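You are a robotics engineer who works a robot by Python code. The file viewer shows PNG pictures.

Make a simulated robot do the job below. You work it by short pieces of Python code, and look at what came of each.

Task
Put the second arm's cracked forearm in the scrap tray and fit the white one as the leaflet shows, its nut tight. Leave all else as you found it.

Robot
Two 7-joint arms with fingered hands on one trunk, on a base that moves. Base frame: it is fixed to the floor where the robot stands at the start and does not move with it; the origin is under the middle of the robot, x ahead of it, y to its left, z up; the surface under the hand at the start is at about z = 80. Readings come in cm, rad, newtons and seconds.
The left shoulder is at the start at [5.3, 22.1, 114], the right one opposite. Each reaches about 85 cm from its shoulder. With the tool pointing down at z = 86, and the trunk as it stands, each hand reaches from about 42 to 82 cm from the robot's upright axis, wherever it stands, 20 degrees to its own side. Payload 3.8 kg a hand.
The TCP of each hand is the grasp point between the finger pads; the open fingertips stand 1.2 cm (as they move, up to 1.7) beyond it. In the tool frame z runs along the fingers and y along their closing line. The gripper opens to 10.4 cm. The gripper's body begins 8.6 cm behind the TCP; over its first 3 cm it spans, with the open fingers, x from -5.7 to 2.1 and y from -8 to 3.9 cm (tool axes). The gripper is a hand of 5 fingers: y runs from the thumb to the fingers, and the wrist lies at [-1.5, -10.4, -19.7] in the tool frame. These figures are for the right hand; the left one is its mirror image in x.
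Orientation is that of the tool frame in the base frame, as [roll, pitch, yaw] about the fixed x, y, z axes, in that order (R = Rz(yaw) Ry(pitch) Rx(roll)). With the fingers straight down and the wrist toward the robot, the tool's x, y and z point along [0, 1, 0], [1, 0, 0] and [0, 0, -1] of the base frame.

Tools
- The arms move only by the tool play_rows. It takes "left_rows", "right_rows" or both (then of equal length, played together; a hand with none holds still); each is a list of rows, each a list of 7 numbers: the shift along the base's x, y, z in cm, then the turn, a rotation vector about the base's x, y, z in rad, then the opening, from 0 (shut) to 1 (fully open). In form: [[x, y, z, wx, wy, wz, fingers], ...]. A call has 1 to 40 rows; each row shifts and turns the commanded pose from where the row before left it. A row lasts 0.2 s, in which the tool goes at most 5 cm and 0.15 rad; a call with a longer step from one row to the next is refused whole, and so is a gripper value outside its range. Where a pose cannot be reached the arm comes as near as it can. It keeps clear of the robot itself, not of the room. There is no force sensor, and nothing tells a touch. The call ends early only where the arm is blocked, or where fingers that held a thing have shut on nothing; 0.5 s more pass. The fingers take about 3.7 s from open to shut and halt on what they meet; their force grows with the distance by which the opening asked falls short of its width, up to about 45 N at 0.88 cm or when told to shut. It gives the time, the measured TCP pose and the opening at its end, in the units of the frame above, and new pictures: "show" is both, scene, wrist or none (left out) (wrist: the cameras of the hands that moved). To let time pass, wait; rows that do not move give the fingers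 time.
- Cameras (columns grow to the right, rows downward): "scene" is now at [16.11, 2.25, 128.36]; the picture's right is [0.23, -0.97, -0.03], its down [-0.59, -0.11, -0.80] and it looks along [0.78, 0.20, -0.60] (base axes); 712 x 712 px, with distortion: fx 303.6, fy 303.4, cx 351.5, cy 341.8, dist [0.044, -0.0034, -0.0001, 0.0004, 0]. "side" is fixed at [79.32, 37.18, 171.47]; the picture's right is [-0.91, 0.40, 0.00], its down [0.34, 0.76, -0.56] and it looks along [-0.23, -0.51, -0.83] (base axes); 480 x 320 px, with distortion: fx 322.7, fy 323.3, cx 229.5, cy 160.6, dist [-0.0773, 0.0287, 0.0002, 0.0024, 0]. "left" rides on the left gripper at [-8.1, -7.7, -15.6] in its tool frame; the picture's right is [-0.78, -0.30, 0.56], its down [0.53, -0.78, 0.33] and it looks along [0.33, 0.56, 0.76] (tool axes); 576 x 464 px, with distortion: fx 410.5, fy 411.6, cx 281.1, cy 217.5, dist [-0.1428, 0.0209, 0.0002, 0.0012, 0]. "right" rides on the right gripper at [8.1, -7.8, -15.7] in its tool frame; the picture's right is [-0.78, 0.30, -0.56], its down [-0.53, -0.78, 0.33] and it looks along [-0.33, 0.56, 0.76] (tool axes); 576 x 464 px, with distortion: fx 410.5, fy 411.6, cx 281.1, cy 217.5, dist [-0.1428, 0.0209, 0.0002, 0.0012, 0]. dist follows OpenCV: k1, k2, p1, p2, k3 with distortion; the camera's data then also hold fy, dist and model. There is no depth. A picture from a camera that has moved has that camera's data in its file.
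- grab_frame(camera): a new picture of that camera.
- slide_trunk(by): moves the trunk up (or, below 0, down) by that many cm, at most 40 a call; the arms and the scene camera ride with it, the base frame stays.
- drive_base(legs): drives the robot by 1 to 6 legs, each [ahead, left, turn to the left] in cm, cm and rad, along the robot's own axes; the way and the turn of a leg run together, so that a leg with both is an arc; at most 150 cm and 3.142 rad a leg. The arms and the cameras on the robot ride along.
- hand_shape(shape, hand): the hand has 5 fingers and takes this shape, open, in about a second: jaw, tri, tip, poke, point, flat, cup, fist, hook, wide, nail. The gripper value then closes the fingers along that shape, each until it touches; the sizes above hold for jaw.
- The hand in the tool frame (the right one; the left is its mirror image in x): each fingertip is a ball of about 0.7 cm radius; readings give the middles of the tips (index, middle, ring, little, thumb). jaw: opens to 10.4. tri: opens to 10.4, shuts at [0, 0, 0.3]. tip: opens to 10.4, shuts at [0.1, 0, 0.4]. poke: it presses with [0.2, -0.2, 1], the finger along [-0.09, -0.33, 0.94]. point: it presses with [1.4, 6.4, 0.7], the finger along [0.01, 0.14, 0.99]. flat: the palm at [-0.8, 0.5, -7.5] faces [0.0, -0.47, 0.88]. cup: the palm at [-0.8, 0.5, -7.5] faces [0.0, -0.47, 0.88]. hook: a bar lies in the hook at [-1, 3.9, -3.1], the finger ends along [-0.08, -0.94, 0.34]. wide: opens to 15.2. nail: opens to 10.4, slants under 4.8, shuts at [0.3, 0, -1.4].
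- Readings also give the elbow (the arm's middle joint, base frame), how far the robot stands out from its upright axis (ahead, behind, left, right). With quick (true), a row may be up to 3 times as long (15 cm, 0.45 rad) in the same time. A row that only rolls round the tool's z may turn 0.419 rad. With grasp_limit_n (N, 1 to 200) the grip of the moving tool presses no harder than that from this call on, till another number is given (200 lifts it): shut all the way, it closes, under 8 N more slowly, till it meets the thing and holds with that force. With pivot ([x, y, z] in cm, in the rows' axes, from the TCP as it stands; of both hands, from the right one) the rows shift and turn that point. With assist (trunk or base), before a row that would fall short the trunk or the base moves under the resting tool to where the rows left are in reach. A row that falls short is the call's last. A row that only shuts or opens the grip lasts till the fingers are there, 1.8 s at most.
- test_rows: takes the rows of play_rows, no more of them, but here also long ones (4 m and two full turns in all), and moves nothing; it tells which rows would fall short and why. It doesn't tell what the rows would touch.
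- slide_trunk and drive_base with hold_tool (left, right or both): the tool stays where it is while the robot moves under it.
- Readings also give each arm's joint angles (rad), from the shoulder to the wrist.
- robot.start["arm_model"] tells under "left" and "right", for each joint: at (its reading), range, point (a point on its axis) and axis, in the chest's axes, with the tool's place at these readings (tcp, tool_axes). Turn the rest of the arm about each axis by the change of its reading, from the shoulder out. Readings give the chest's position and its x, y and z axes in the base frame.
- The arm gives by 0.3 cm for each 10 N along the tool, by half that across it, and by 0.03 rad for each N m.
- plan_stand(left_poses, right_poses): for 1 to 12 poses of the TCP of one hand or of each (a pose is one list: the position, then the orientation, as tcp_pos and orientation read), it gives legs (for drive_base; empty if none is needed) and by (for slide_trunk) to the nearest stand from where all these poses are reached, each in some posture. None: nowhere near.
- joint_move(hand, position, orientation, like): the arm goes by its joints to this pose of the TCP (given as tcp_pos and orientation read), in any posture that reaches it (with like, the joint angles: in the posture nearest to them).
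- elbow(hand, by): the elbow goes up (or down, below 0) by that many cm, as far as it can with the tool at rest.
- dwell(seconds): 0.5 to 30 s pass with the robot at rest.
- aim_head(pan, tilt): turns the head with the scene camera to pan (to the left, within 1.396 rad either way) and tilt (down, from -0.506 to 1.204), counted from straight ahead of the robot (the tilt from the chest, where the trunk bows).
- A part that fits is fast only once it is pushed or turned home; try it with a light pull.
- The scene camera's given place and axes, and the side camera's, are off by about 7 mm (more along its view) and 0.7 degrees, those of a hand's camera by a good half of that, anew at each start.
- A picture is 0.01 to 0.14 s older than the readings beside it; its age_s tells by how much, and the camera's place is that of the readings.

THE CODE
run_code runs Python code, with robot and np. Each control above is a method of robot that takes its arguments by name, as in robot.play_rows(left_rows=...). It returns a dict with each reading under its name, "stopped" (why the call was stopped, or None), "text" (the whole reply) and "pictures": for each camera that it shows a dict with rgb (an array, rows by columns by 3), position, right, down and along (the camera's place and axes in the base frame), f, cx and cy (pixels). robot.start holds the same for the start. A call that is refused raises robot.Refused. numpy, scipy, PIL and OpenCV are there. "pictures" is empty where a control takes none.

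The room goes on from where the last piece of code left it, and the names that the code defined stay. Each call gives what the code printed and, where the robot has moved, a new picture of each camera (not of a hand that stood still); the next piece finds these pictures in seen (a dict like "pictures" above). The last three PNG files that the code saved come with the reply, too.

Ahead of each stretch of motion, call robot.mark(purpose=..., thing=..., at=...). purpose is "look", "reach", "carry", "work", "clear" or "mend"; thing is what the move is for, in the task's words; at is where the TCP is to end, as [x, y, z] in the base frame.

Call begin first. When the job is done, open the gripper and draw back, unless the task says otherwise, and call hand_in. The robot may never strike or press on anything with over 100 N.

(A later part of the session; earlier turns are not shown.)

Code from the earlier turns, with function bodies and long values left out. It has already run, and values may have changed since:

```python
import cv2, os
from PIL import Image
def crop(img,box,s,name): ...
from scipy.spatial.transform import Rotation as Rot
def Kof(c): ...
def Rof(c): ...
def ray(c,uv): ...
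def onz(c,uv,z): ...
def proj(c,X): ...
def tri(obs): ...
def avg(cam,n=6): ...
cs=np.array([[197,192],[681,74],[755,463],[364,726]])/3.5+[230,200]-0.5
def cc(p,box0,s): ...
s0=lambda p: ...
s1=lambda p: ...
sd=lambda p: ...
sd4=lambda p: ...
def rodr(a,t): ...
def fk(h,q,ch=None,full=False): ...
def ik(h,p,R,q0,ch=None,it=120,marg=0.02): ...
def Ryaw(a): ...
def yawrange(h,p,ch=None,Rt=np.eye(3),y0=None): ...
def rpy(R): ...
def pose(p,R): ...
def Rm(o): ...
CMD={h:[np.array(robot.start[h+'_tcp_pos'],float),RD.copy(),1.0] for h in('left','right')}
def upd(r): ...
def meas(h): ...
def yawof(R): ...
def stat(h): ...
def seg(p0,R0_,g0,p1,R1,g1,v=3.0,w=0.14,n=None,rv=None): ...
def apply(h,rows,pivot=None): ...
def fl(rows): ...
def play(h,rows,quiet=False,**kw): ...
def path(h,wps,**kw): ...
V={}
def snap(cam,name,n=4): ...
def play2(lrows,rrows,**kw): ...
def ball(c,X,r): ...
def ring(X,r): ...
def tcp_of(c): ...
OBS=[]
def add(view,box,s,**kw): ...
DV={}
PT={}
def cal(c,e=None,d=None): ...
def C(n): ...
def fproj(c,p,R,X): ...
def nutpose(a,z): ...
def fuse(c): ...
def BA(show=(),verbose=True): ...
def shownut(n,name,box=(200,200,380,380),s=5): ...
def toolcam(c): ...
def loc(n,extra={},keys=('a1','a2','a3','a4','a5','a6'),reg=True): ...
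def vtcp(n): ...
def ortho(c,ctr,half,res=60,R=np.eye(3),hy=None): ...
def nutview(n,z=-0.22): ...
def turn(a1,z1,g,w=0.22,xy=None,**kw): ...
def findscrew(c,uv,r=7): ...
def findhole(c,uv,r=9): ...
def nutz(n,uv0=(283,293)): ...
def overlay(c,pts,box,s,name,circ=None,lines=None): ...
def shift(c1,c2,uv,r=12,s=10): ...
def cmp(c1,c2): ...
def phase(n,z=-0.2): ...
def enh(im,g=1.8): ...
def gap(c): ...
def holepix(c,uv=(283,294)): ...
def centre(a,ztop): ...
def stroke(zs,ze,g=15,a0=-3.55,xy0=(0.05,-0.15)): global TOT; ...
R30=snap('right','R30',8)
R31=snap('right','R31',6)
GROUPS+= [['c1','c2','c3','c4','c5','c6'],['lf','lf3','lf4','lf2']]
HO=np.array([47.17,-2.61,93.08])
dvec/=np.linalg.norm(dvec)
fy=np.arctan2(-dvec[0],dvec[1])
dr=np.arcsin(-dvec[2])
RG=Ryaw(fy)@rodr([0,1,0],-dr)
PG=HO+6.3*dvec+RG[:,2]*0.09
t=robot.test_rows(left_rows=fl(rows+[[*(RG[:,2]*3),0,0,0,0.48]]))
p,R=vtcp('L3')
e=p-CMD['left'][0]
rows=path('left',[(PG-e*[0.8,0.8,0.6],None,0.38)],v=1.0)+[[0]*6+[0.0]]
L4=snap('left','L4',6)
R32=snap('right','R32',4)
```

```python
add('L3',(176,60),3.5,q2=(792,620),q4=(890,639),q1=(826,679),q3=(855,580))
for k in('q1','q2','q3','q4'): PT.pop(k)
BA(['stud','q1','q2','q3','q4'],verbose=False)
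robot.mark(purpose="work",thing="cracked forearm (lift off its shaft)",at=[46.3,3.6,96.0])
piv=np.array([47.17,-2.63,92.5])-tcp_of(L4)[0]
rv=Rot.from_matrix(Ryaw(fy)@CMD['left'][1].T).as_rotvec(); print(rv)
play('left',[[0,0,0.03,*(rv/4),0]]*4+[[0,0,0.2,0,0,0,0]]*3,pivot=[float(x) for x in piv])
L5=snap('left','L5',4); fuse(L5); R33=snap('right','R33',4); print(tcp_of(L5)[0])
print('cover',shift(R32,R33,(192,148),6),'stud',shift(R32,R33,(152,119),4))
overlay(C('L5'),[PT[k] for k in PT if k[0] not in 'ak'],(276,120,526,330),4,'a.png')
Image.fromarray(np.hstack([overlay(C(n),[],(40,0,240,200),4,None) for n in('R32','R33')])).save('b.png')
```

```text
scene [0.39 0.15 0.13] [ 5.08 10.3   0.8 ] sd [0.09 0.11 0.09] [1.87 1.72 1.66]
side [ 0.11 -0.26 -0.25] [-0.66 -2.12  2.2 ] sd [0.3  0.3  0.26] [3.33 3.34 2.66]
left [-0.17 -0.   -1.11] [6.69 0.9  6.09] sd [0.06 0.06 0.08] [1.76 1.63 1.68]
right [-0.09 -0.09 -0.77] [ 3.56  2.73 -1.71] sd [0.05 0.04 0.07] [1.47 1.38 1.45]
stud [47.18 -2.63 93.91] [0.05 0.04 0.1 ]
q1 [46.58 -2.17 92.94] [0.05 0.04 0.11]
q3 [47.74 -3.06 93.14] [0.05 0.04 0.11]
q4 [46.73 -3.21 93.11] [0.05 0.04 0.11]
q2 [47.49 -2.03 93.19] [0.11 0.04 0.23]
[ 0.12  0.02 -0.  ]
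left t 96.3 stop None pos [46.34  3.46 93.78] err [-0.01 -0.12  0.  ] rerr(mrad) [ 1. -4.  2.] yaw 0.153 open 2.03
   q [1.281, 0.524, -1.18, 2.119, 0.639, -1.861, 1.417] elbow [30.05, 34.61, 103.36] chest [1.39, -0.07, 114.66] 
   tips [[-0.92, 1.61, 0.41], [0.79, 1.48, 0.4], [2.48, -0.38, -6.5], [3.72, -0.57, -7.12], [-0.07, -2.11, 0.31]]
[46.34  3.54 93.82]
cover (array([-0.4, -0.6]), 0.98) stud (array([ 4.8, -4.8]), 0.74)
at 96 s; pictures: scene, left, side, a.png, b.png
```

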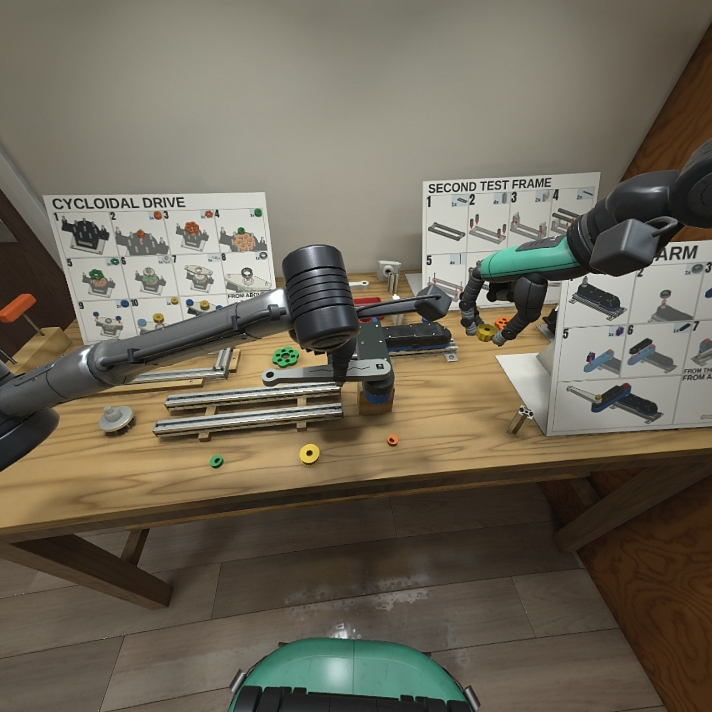

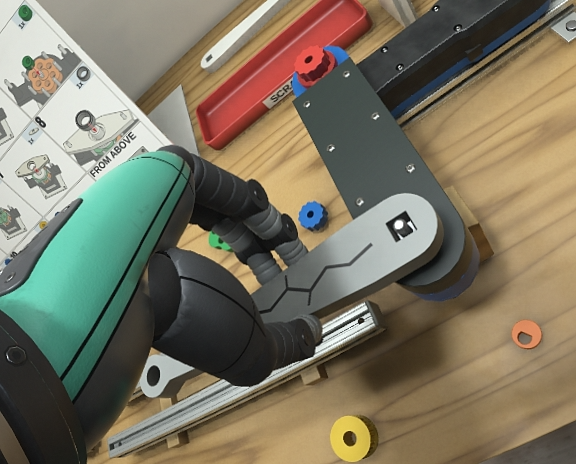

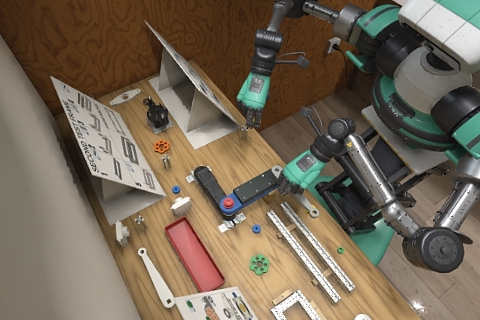

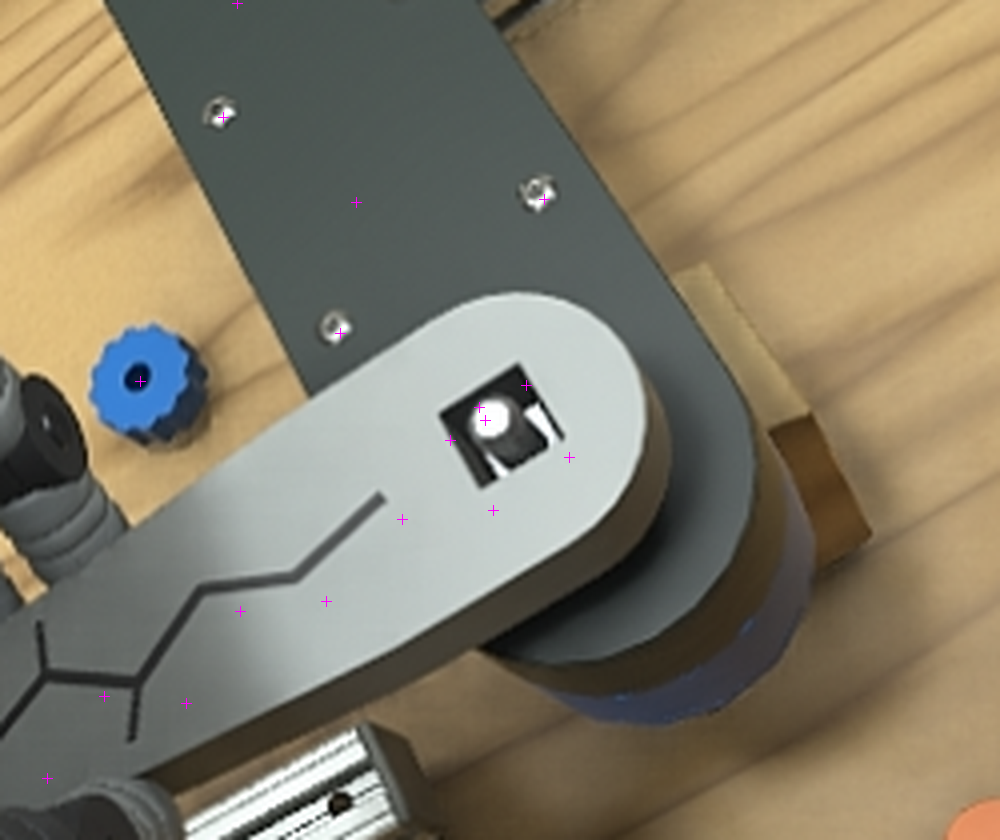

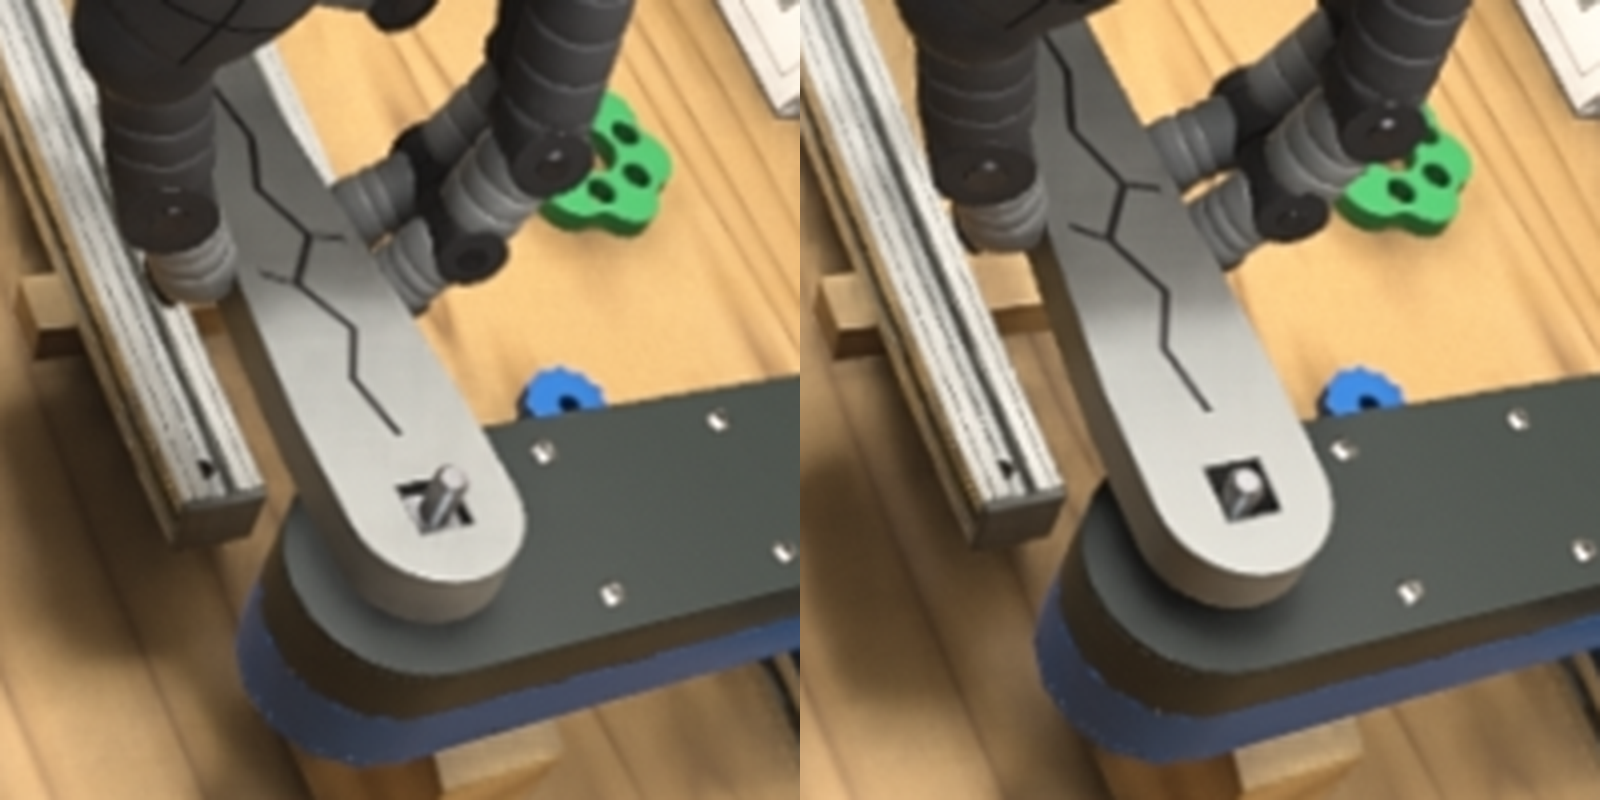

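```python
play('left',[[0,0,0.4,0,0,0,0],[0,0,0.5,0,0,0,0],[0,0,0.7,0,0,0,0],[0,0,1.2,0,0,0,0]])
L6=snap('left','L6',4); fuse(L6); R34=snap('right','R34',8); fuse(R34); DV['R34']=DV['R31']; DV['R33']=DV['R31']; S17=snap('scene','S17',6)
crop(enh(R34['rgb'],1.3),(90,60,210,180),8,'a.png')
def grid(im,ctr,half,res,step=2,hy=None):
    hy=hy or half; im=im.copy()
    for x in np.arange(np.ceil((ctr[0]-hy)/step)*step,ctr[0]+hy,step):
        v=int((ctr[0]+hy-x)*res); cv2.putText(im,'%g'%x,(2,v),0,0.4,(0,0,255),1)
        for y in np.arange(np.ceil((ctr[1]-half)/step)*step,ctr[1]+half,step):
            u=int((ctr[1]+half-y)*res); cv2.drawMarker(im,(u,v),(0,0,255),cv2.MARKER_CROSS,4,1); cv2.putText(im,'%g'%y,(u-5,12),0,0.4,(0,0,255),1)
    return im
ims=[grid(ortho(C(n),[83,8,82.2],16,22),[83,8],16,22) for n in('L3','R31','SD','S2')]
Image.fromarray(np.vstack([np.hstack(ims[:2]),np.hstack(ims[2:])])).save('b.png')
for uv in[(0,529),(356,486),(700,447)]: print('edge',onz(C('S16'),uv,80.25))
print('base front',onz(C('S16'),(350,638),25),onz(C('S16'),(350,638),35))
```

```text
left t 97.5 stop None pos [46.28  3.64 96.62] err [-0.07  0.06  0.04] rerr(mrad) [ 1. -4.  2.] yaw 0.153 open 2.03
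   q [1.351, 0.52, -1.157, 2.115, 0.714, -1.894, 1.417] elbow [30.53, 34.54, 105.23] chest [1.36, -0.08, 114.68] 
   tips [[-0.92, 1.61, 0.41], [0.79, 1.48, 0.4], [2.48, -0.38, -6.5], [3.72, -0.57, -7.12], [-0.07, -2.11, 0.31]]
edge [28.45 47.24 80.25]
edge [35.07  0.26 80.25]
edge [ 44.37 -54.34  80.25]
base front [23.2   0.89 25.  ] [22.48  0.81 35.  ]
at 98 s; pictures: scene, left, side, a.png, b.png
```

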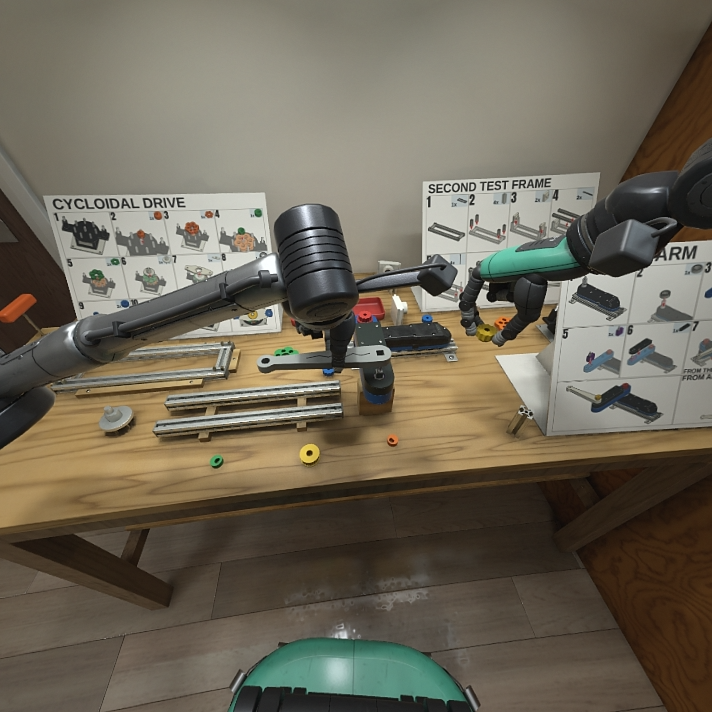

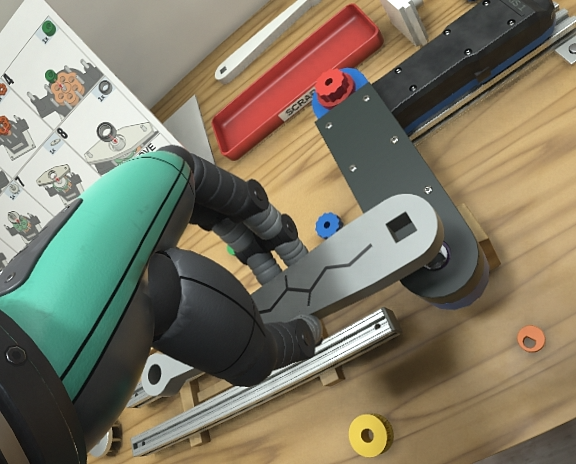

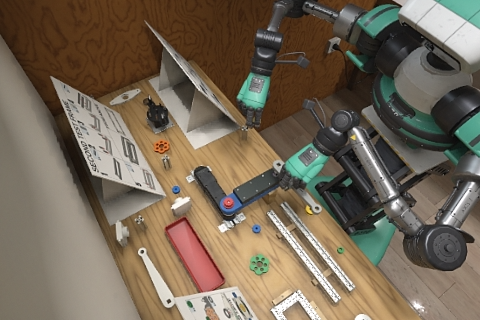

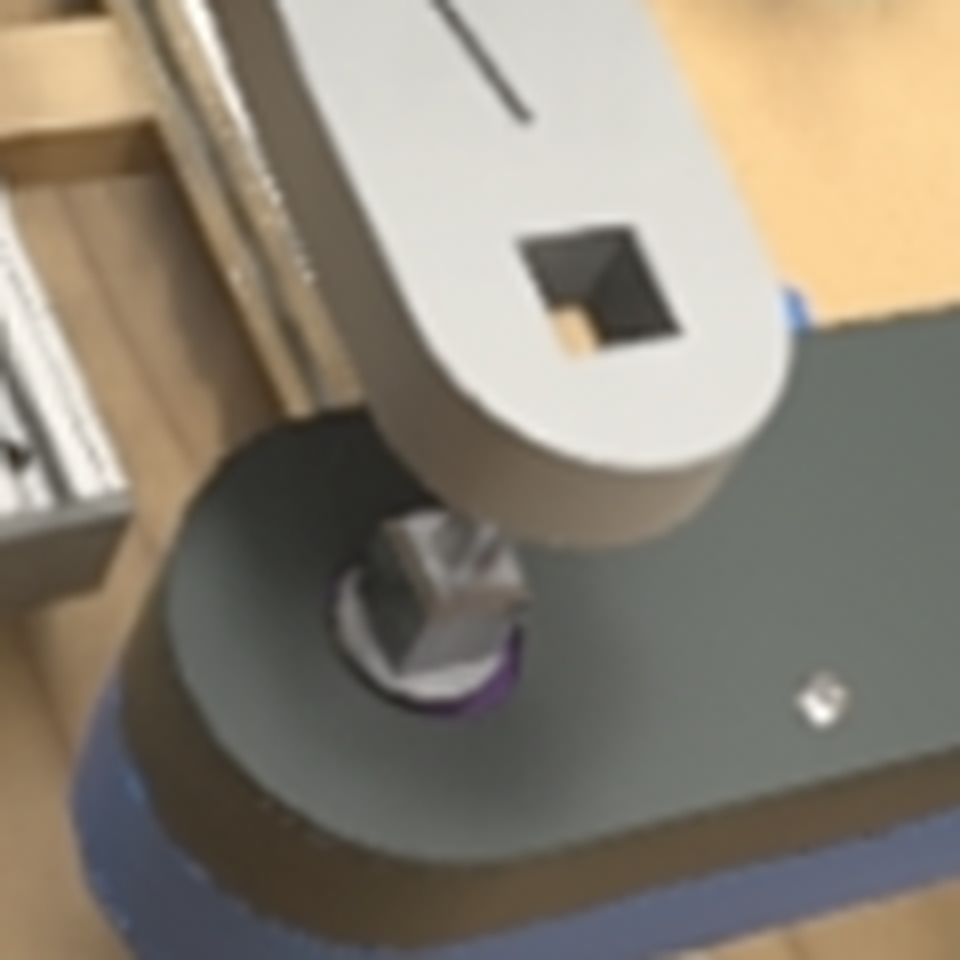

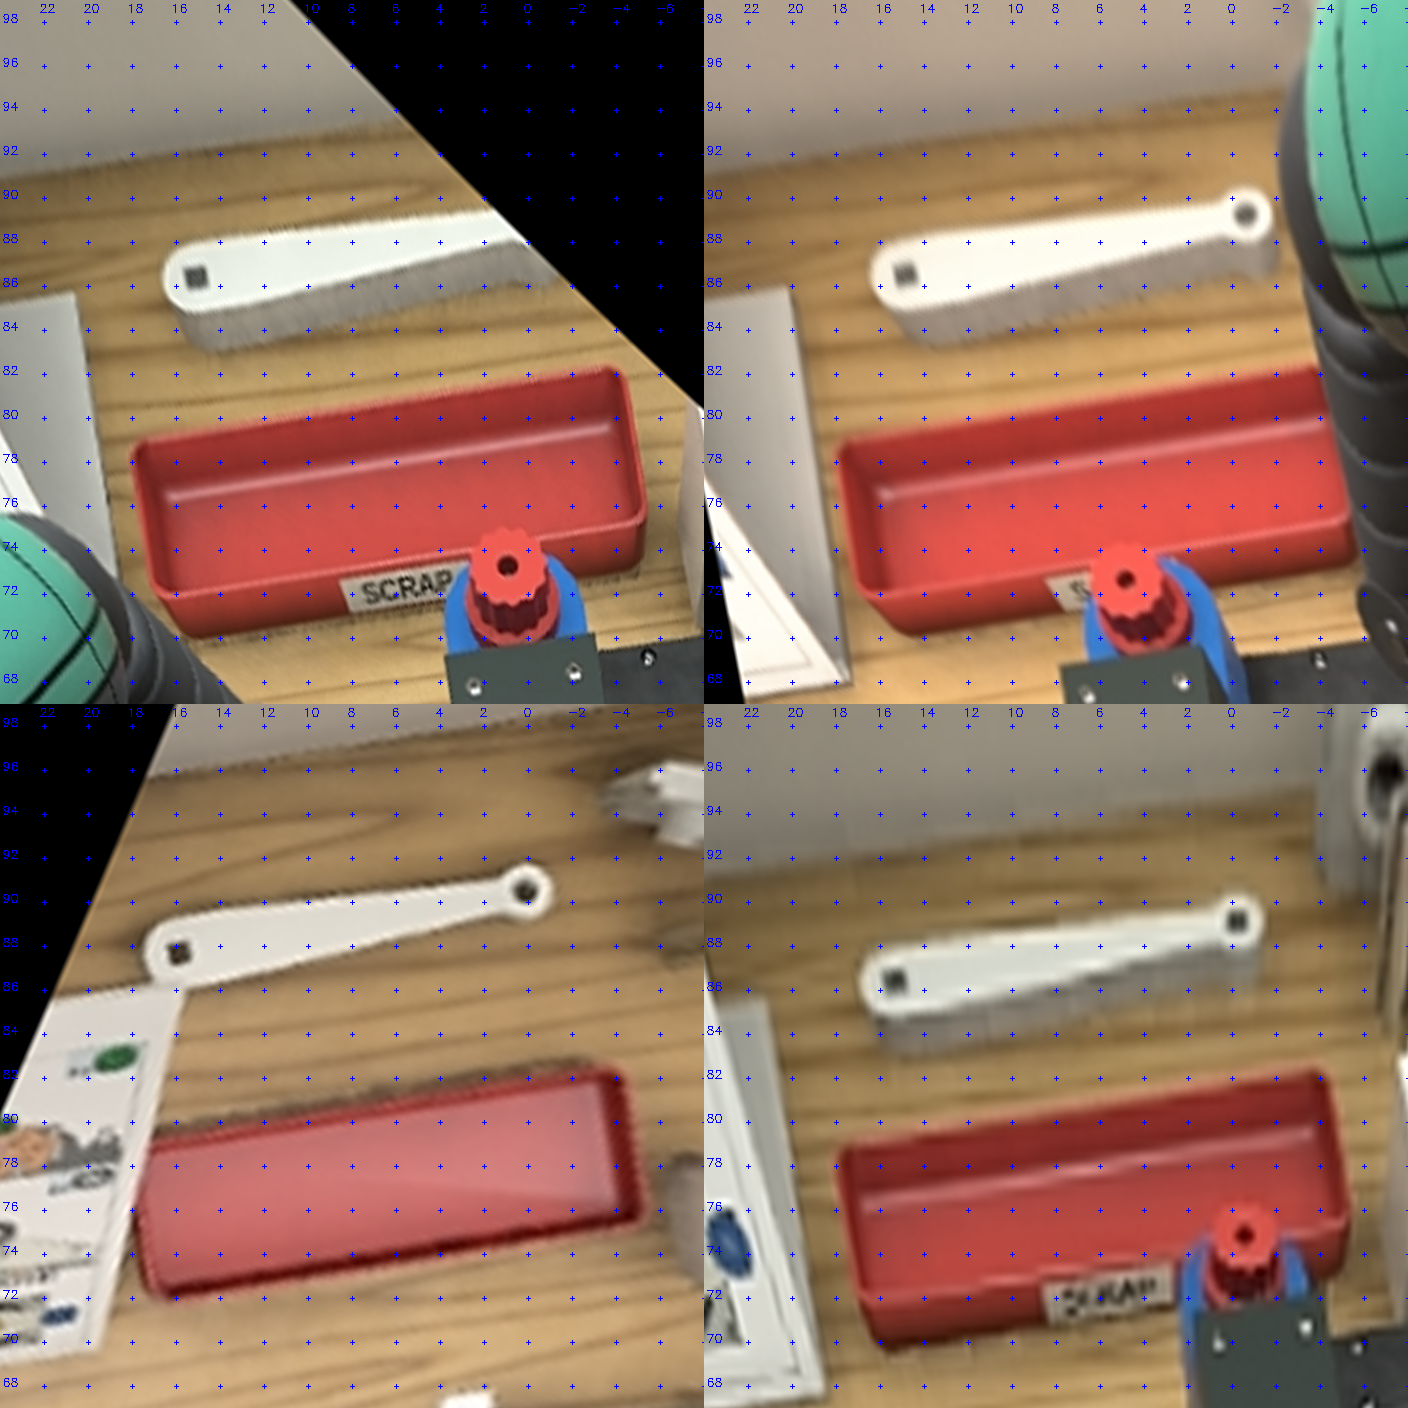

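```python
def toST(p,R,st):
    Rz=rodr([0,0,1],-st[2]); return Rz@(np.array(p,float)-[st[0],st[1],0]),Rz@R
def longrows(h,wps,st):
    p,R,g=CMD[h]; rows=[]
    for q,Q in wps:
        q,Q=toST(q,Q,st); rows.append([*(q-p),*Rot.from_matrix(Q@R.T).as_rotvec(),g]); p,R=q,Q
    return fl(rows)
for st in[(11,-1.4,-0.25),(13,-3,-0.2),(12,-6,-0.2)]:
    print('STAND',st)
    Lw=[([46.3,3.6,96.6],Ryaw(0.15)),([62,5,97],Ryaw(0.15)),([77.3,4.8,95],Ryaw(0.157)),([77.3,4.8,82],Ryaw(0.157)),([77.3,4.8,86],Ryaw(0.157)),([88.9,9.4,85],Ryaw(0.173)),([88.9,9.4,81.3],Ryaw(0.173)),([86,9,92],Ryaw(0.173)),([66,6,99],Ryaw(0.0))]
    Lw+=[([66-20*f,6-2.4*f,99],Ryaw(-2.99*f)) for f in np.linspace(0.125,1,8)]+[([46.2,3.6,92.7],Ryaw(-2.99))]
    Rw=[([47.3,-17,101],Ryaw(0.5))]*len(Lw)
    print(robot.test_rows(left_rows=longrows('left',Lw,st),right_rows=longrows('right',Rw,st))['text'].split('\n')[0])
    Rw=[([47.3,-17,101],Ryaw(0.5)),([47.2,-2.7,97],Ryaw(0.6))]+[([47.2,-2.7,94.4],Ryaw(a)) for a in np.linspace(0.6,-3.7,12)]+[([47.2,-2.7,94.4],Ryaw(a)) for a in np.linspace(-3.7,0.6,12)]
    Lw=[([54,28,104],Ryaw(-0.3))]*len(Rw)
    print(robot.test_rows(left_rows=longrows('left',Lw,st),right_rows=longrows('right',Rw,st))['text'].split('\n')[0])
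Image.fromarray(np.hstack([V[n]['rgb'] for n in('R9','R10')])).resize((1728,696)).save('a.png')
overlay(C('SD'),[[15,y,z] for y in(-10,0,10) for z in(80,)],(280,0,480,260),4,'b.png',lines=[[[15,-15,80],[15,15,80]],[[20,-15,80],[20,15,80]],[[0,0,60],[0,0,114]]])
```

```text
STAND (11, -1.4, -0.25)
left hand would fall short: row 1, 2 (row 1: joint 4 at its end (1 is at the shoulder); short by 4.9 cm and 0.087 rad; another posture of the arm reaches the last pose; with assist the robot looks for a place from which the rows are in reach)
left hand would fall short: row 1 (row 1: joint 4 at its end (1 is at the shoulder); short by 16.6 cm and 0.087 rad; another posture of the arm reaches the last pose; with assist the robot looks for a place from which the rows are in reach)
STAND (13, -3, -0.2)
left hand would fall short: row 1, 2 (row 1: joint 4 at its end (1 is at the shoulder); short by 6.3 cm and 0.07 rad; another posture of the arm reaches the last pose; with assist the robot looks for a place from which the rows are in reach)
left hand would fall short: row 1 (row 1: joint 4 at its end (1 is at the shoulder); short by 17.5 cm and 0.105 rad; another posture of the arm reaches the last pose; with assist the robot looks for a place from which the rows are in reach)
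STAND (12, -6, -0.2)
left hand would fall short: row 1, 2 (row 1: joint 4 at its end (1 is at the shoulder); short by 7.8 cm and 0.087 rad; another posture of the arm reaches the last pose; with assist the robot looks for a place from which the rows are in reach)
every row is in reach
at 98 s; pictures: scene, side, a.png, b.png
```

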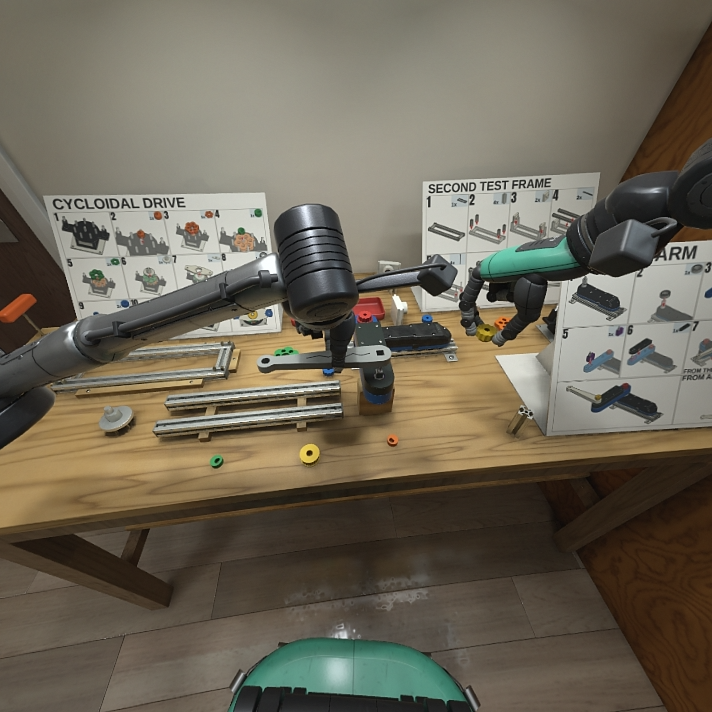

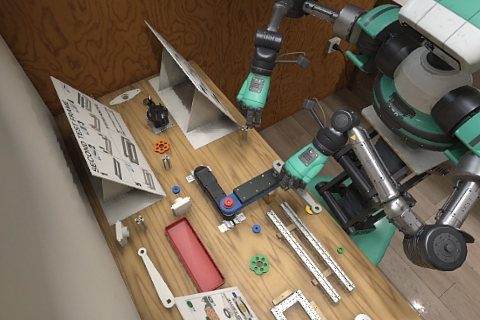

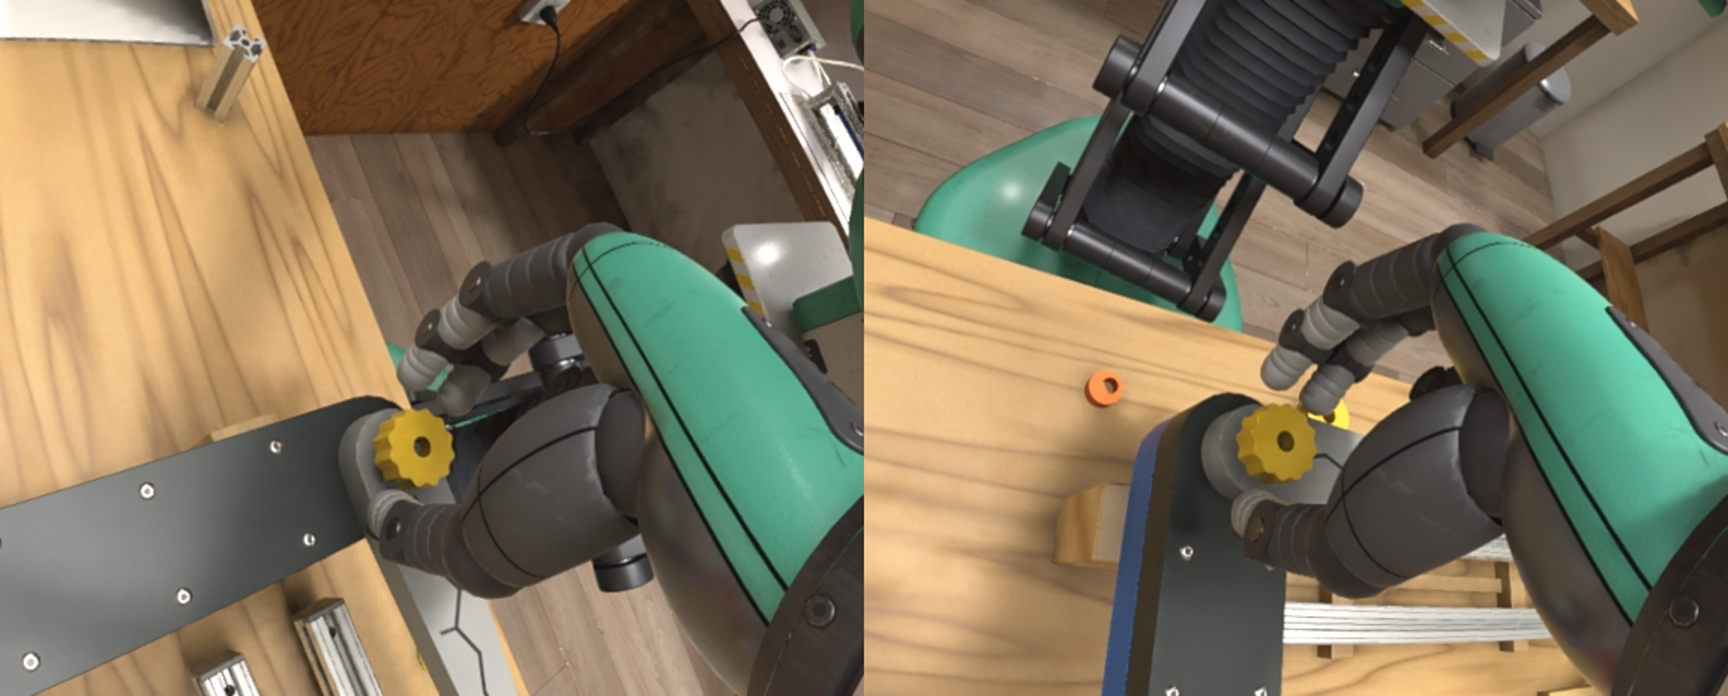

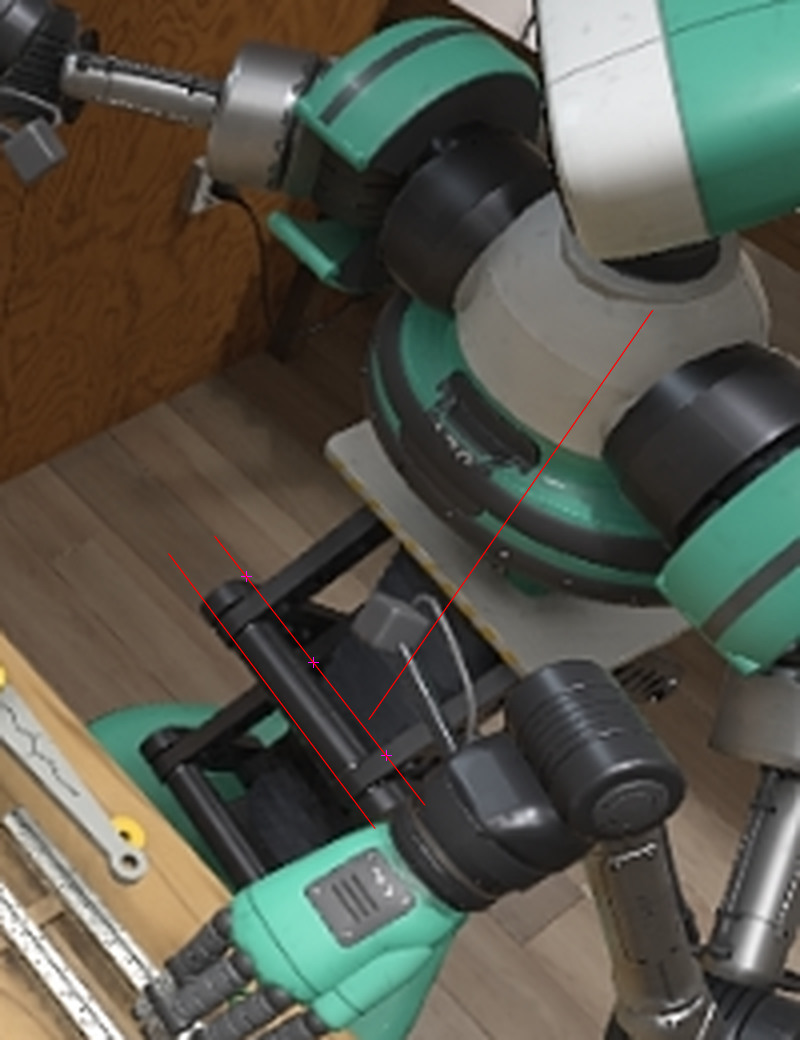

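```python
A1=tri([(C('R10') if 'R10' not in DV else cal(V['R10']),(169,43)),(C('SD'),(336,150))]); A2=tri([(cal(V['R10']),(317,133)),(C('SD'),(376,200))]); print(A1,A2)
print('plate',tri([(cal(V['R9']),(484,152)),(C('SD'),(362,111))]))
for uv in[(0,147),(100,175),(200,203)]: print('edge',onz(cal(V['R10']),uv,80.25))
print('edge',onz(C('L2'),(575,446),80.25),onz(C('L3'),(500,440),80.25))
# leaflet top corners
print('cyc top right',tri([(C('S16'),(266,193)),(C('S0'),(337,235)),(C('SD'),(175,297))]))
print('arm top left',tri([(C('S16'),(566,247)),(C('S1'),cs[0]),(C('SD'),(209,89))]), tri([(C('S16'),(566,247)),(C('R1'),(447,141))]))
for st in[(11,-1.4,-0.25),(12,-6,-0.2),(10,-4,-0.27)]:
    for A in(A1[0],A2[0]): print(st,rodr([0,0,1],st[2])@A+[st[0],st[1],0])
```

```text
(array([ 13.91, -11.65,  73.27]), [array([-0. , -0.5]), array([-0.1,  0.1])]) (array([13.24, 11.76, 72.88]), [array([ 0.3, -1.8]), array([-0.5,  0.6])])
plate (array([  6.4 , -14.13,  89.27]), [array([-0.1,  0.5]), array([-0.1, -0.2])])
edge [ 39.36 -19.18  80.25]
edge [ 37.99 -11.89  80.25]
edge [36.43 -3.48 80.25]
edge [35.15  4.75 80.25] [36.84 -2.75 80.25]
cyc top right (array([ 84.08,  21.18, 106.45]), [array([-0.8, -0. ]), array([-0.4,  0.4]), array([-1. , -1.1])])
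arm top left (array([ 57.23, -27.74, 107.7 ]), [array([0.6, 1.6]), array([-2.7,  1.1]), array([-0.5, -1.6])]) (array([ 59.84, -29.26, 106.54]), [array([-0.9,  1.1]), array([ 1.7, -1. ])])
(11, -1.4, -0.25) [ 21.59 -16.13  73.27]
(11, -1.4, -0.25) [26.74  6.72 72.88]
(12, -6, -0.2) [ 23.31 -20.18  73.27]
(12, -6, -0.2) [27.32  2.89 72.88]
(10, -4, -0.27) [ 20.3  -18.93  73.27]
(10, -4, -0.27) [25.9   3.8  72.88]
at 98 s; pictures: none, as the robot has not moved
```

```python
robot.mark(purpose="carry",thing="cracked forearm to the scrap tray",at=[77.4,5.3,81.8])
lr=path('left',[([50,3.8,97.8],None,None),([70,4.8,96],Ryaw(0.157),None)],v=3.5); rr=path('right',[([47.3,-16.5,101],Ryaw(0.55),None)],n=5)
t=robot.test_rows(left_rows=fl(lr),right_rows=fl(rr+[[0]*7]*(len(lr)-len(rr)))); print(t['text'])
assert 'every row' in t['text']
play2(lr,rr)
R35=snap('right','R35',8); fuse(R35); S18=snap('scene','S18',6); L7=snap('left','L7',4); fuse(L7)
r=upd(robot.drive_base(legs=[[11.3,-1.6,-0.25]],hold_tool='both')); print(r['text'])
crop(enh(R35['rgb'],1.3),(40,80,160,200),8,'a.png')
```

```text
every row is in reach
left fingertips at the last pose, as now bent (base frame): [[71.6, 4.1, 95.6], [71.3, 5.8, 95.6], [69.1, 7.1, 102.5], [68.7, 8.3, 103.1], [67.9, 4.3, 95.7]]
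right fingertips at the last pose, as now bent (base frame): [[48.3, -15.1, 100.3], [49.2, -16.6, 100.3], [48.3, -18.9, 107.3], [48.8, -20.0, 107.7], [46.0, -17.4, 100.4]]
left t 99.6 stop None pos [69.87  4.76 95.79] err [-0.13 -0.04 -0.21] rerr(mrad) [ 2.  6. -1.] yaw 0.156 open 2.01
   q [1.518, 0.183, -1.138, 1.028, 0.686, -1.396, 0.902] elbow [33.84, 24.59, 109.53] chest [1.42, -0.1, 114.66] 
   tips [[-0.92, 1.61, 0.41], [0.91, 1.53, 0.4], [2.48, -0.38, -6.5], [3.72, -0.57, -7.12], [0.09, -2.1, 0.29]]
right t 99.6 stop None pos [ 47.43 -16.6  100.76] err [ 0.13 -0.1  -0.24] rerr(mrad) [ 1. -1.  2.] yaw 0.552 open 1.7
   q [1.752, 1.203, -1.401, 2.161, -1.721, 1.138, -2.686] elbow [18.3, -48.21, 114.68] chest [1.42, -0.1, 114.66] 
   tips [[0.79, 1.45, 0.32], [-0.73, 1.5, 0.4], [-2.52, -0.53, -6.56], [-3.69, -0.58, -7.01], [-0.06, -1.68, 0.27]]
time: 102.9
left_tcp_pos: [69.9, 4.43, 95.66]
left_orientation: [-3.14, 0.001, 1.719]
left_opening: 2.01
left_shape: tri
left_fingertips: [[-0.92, 1.61, 0.41], [0.91, 1.53, 0.4], [2.48, -0.38, -6.5], [3.72, -0.57, -7.12], [0.09, -2.1, 0.29]]
left_joint angles: [1.293, 0.904, -1.028, 1.948, 0.766, -1.662, 1.232]
left_elbow: [45.27, 33.13, 107.11]
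right_tcp_pos: [47.19, -16.84, 100.76]
right_orientation: [3.14, -0.003, 2.113]
right_opening: 1.66
right_shape: tri
right_fingertips: [[0.79, 1.45, 0.32], [-0.88, 1.52, 0.46], [-2.52, -0.53, -6.56], [-3.69, -0.58, -7.01], [0.03, -1.89, 0.28]]
right_joint angles: [1.794, 0.956, -1.41, 2.351, -1.766, 1.171, -2.475]
right_elbow: [23.2, -51.74, 115.91]
trunk travel left (down, up): [-21.9, 23.8]
robot x, y, heading: [10.85, -3.08, -0.256]
stands out: [60.2, 38.3, 51.1, 50.2]
chest position: [12.23, -3.44, 114.49]
chest axes: [[0.9569, -0.249, -0.1492], [0.2519, 0.9678, -0.0001], [0.1444, -0.0375, 0.9888]]
head pan, tilt: [0.051, 0.6]
at 103 s; pictures: scene, right, left, side, a.png
```

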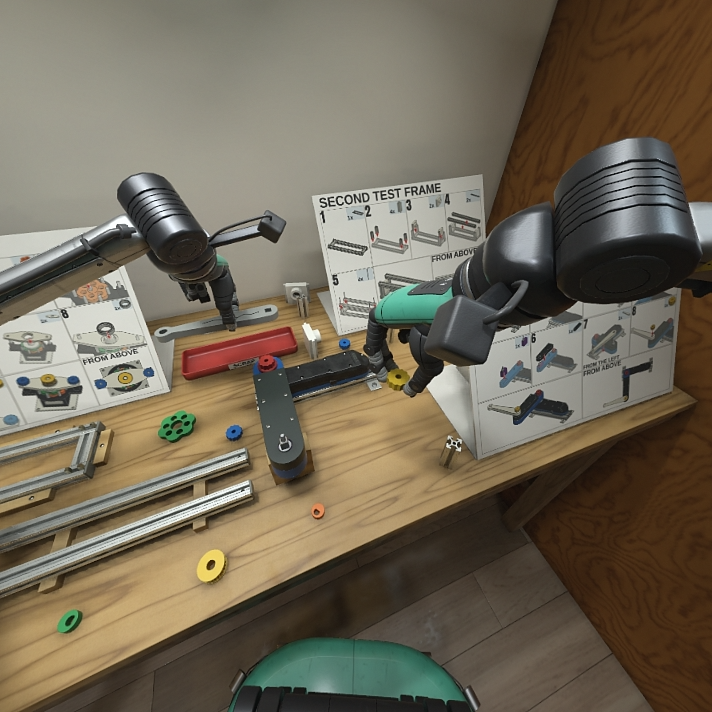

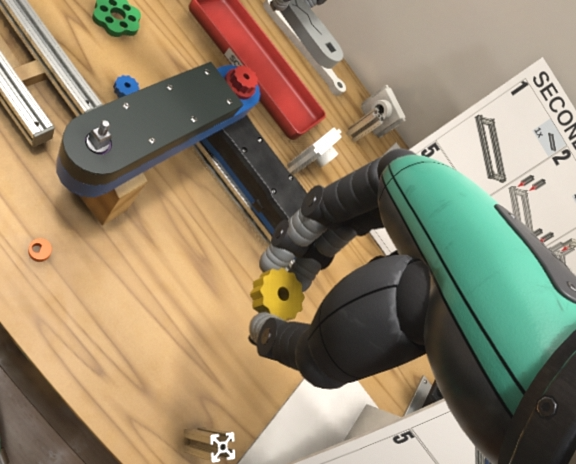

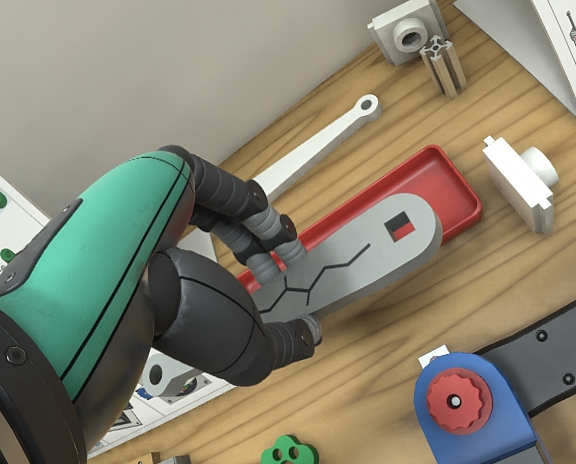

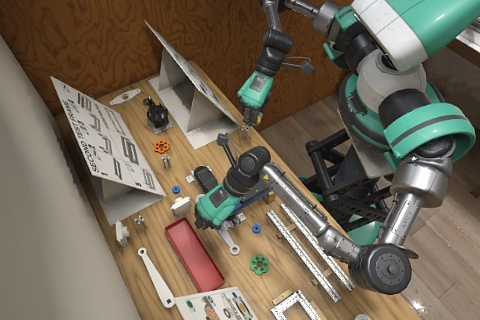

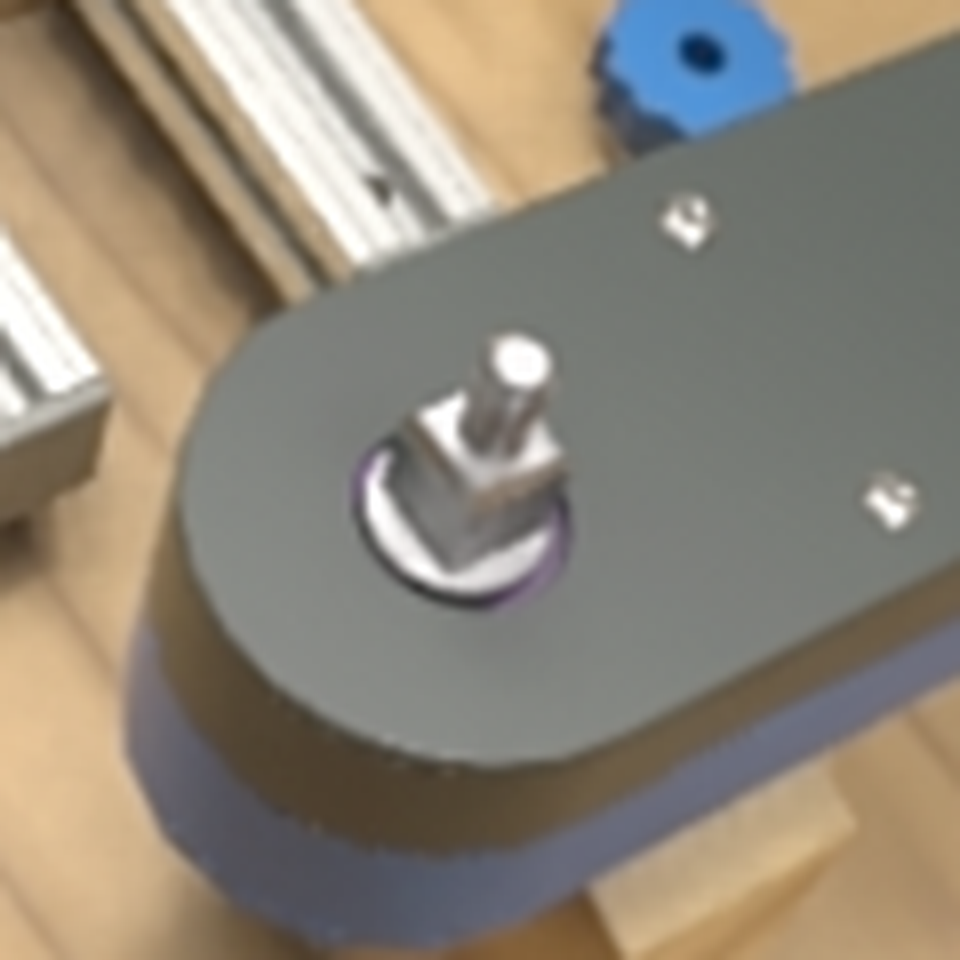

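```python
R36=snap('right','R36',8); L8=snap('left','L8',6); S19=snap('scene','S19',8); fuse(R36); fuse(L8)
for h,n in(('left','L8'),('right','R36')):
    p,R=tcp_of(V[n]); print(h,p,yawof(R),R[:,2]*1000)
print(holepix(R30),holepix(R31),holepix(R35),holepix(R36))
ST=[k for k in PT if k[0] not in 'akmq' and k not in('nut','ctip')]
overlay(C('R36'),[PT[k] for k in ST],(20,0,380,260),3.5,'a.png')
overlay(C('L8'),[PT[k] for k in ST],(226,60,576,464),3,'b.png')
overlay(C('S19'),[PT[k] for k in ST],(140,320,400,590),4.5,'c.png')
```

```text
left [69.85  4.5  95.71] 0.1481060979607536 [   -0.15    -1.18 -1000.  ]
right [ 47.29 -16.77 100.77] 0.5434743742885063 [   -0.81     2.79 -1000.  ]
(array([284.37, 292.57]), array([10.8, 14.3])) (array([284.41, 292.39]), array([10.7, 14.3])) (array([284. , 292.6]), array([10.6, 14.1])) (array([283.03, 293.39]), array([10.8, 14. ]))
at 103 s; pictures: a.png, b.png, c.png
```

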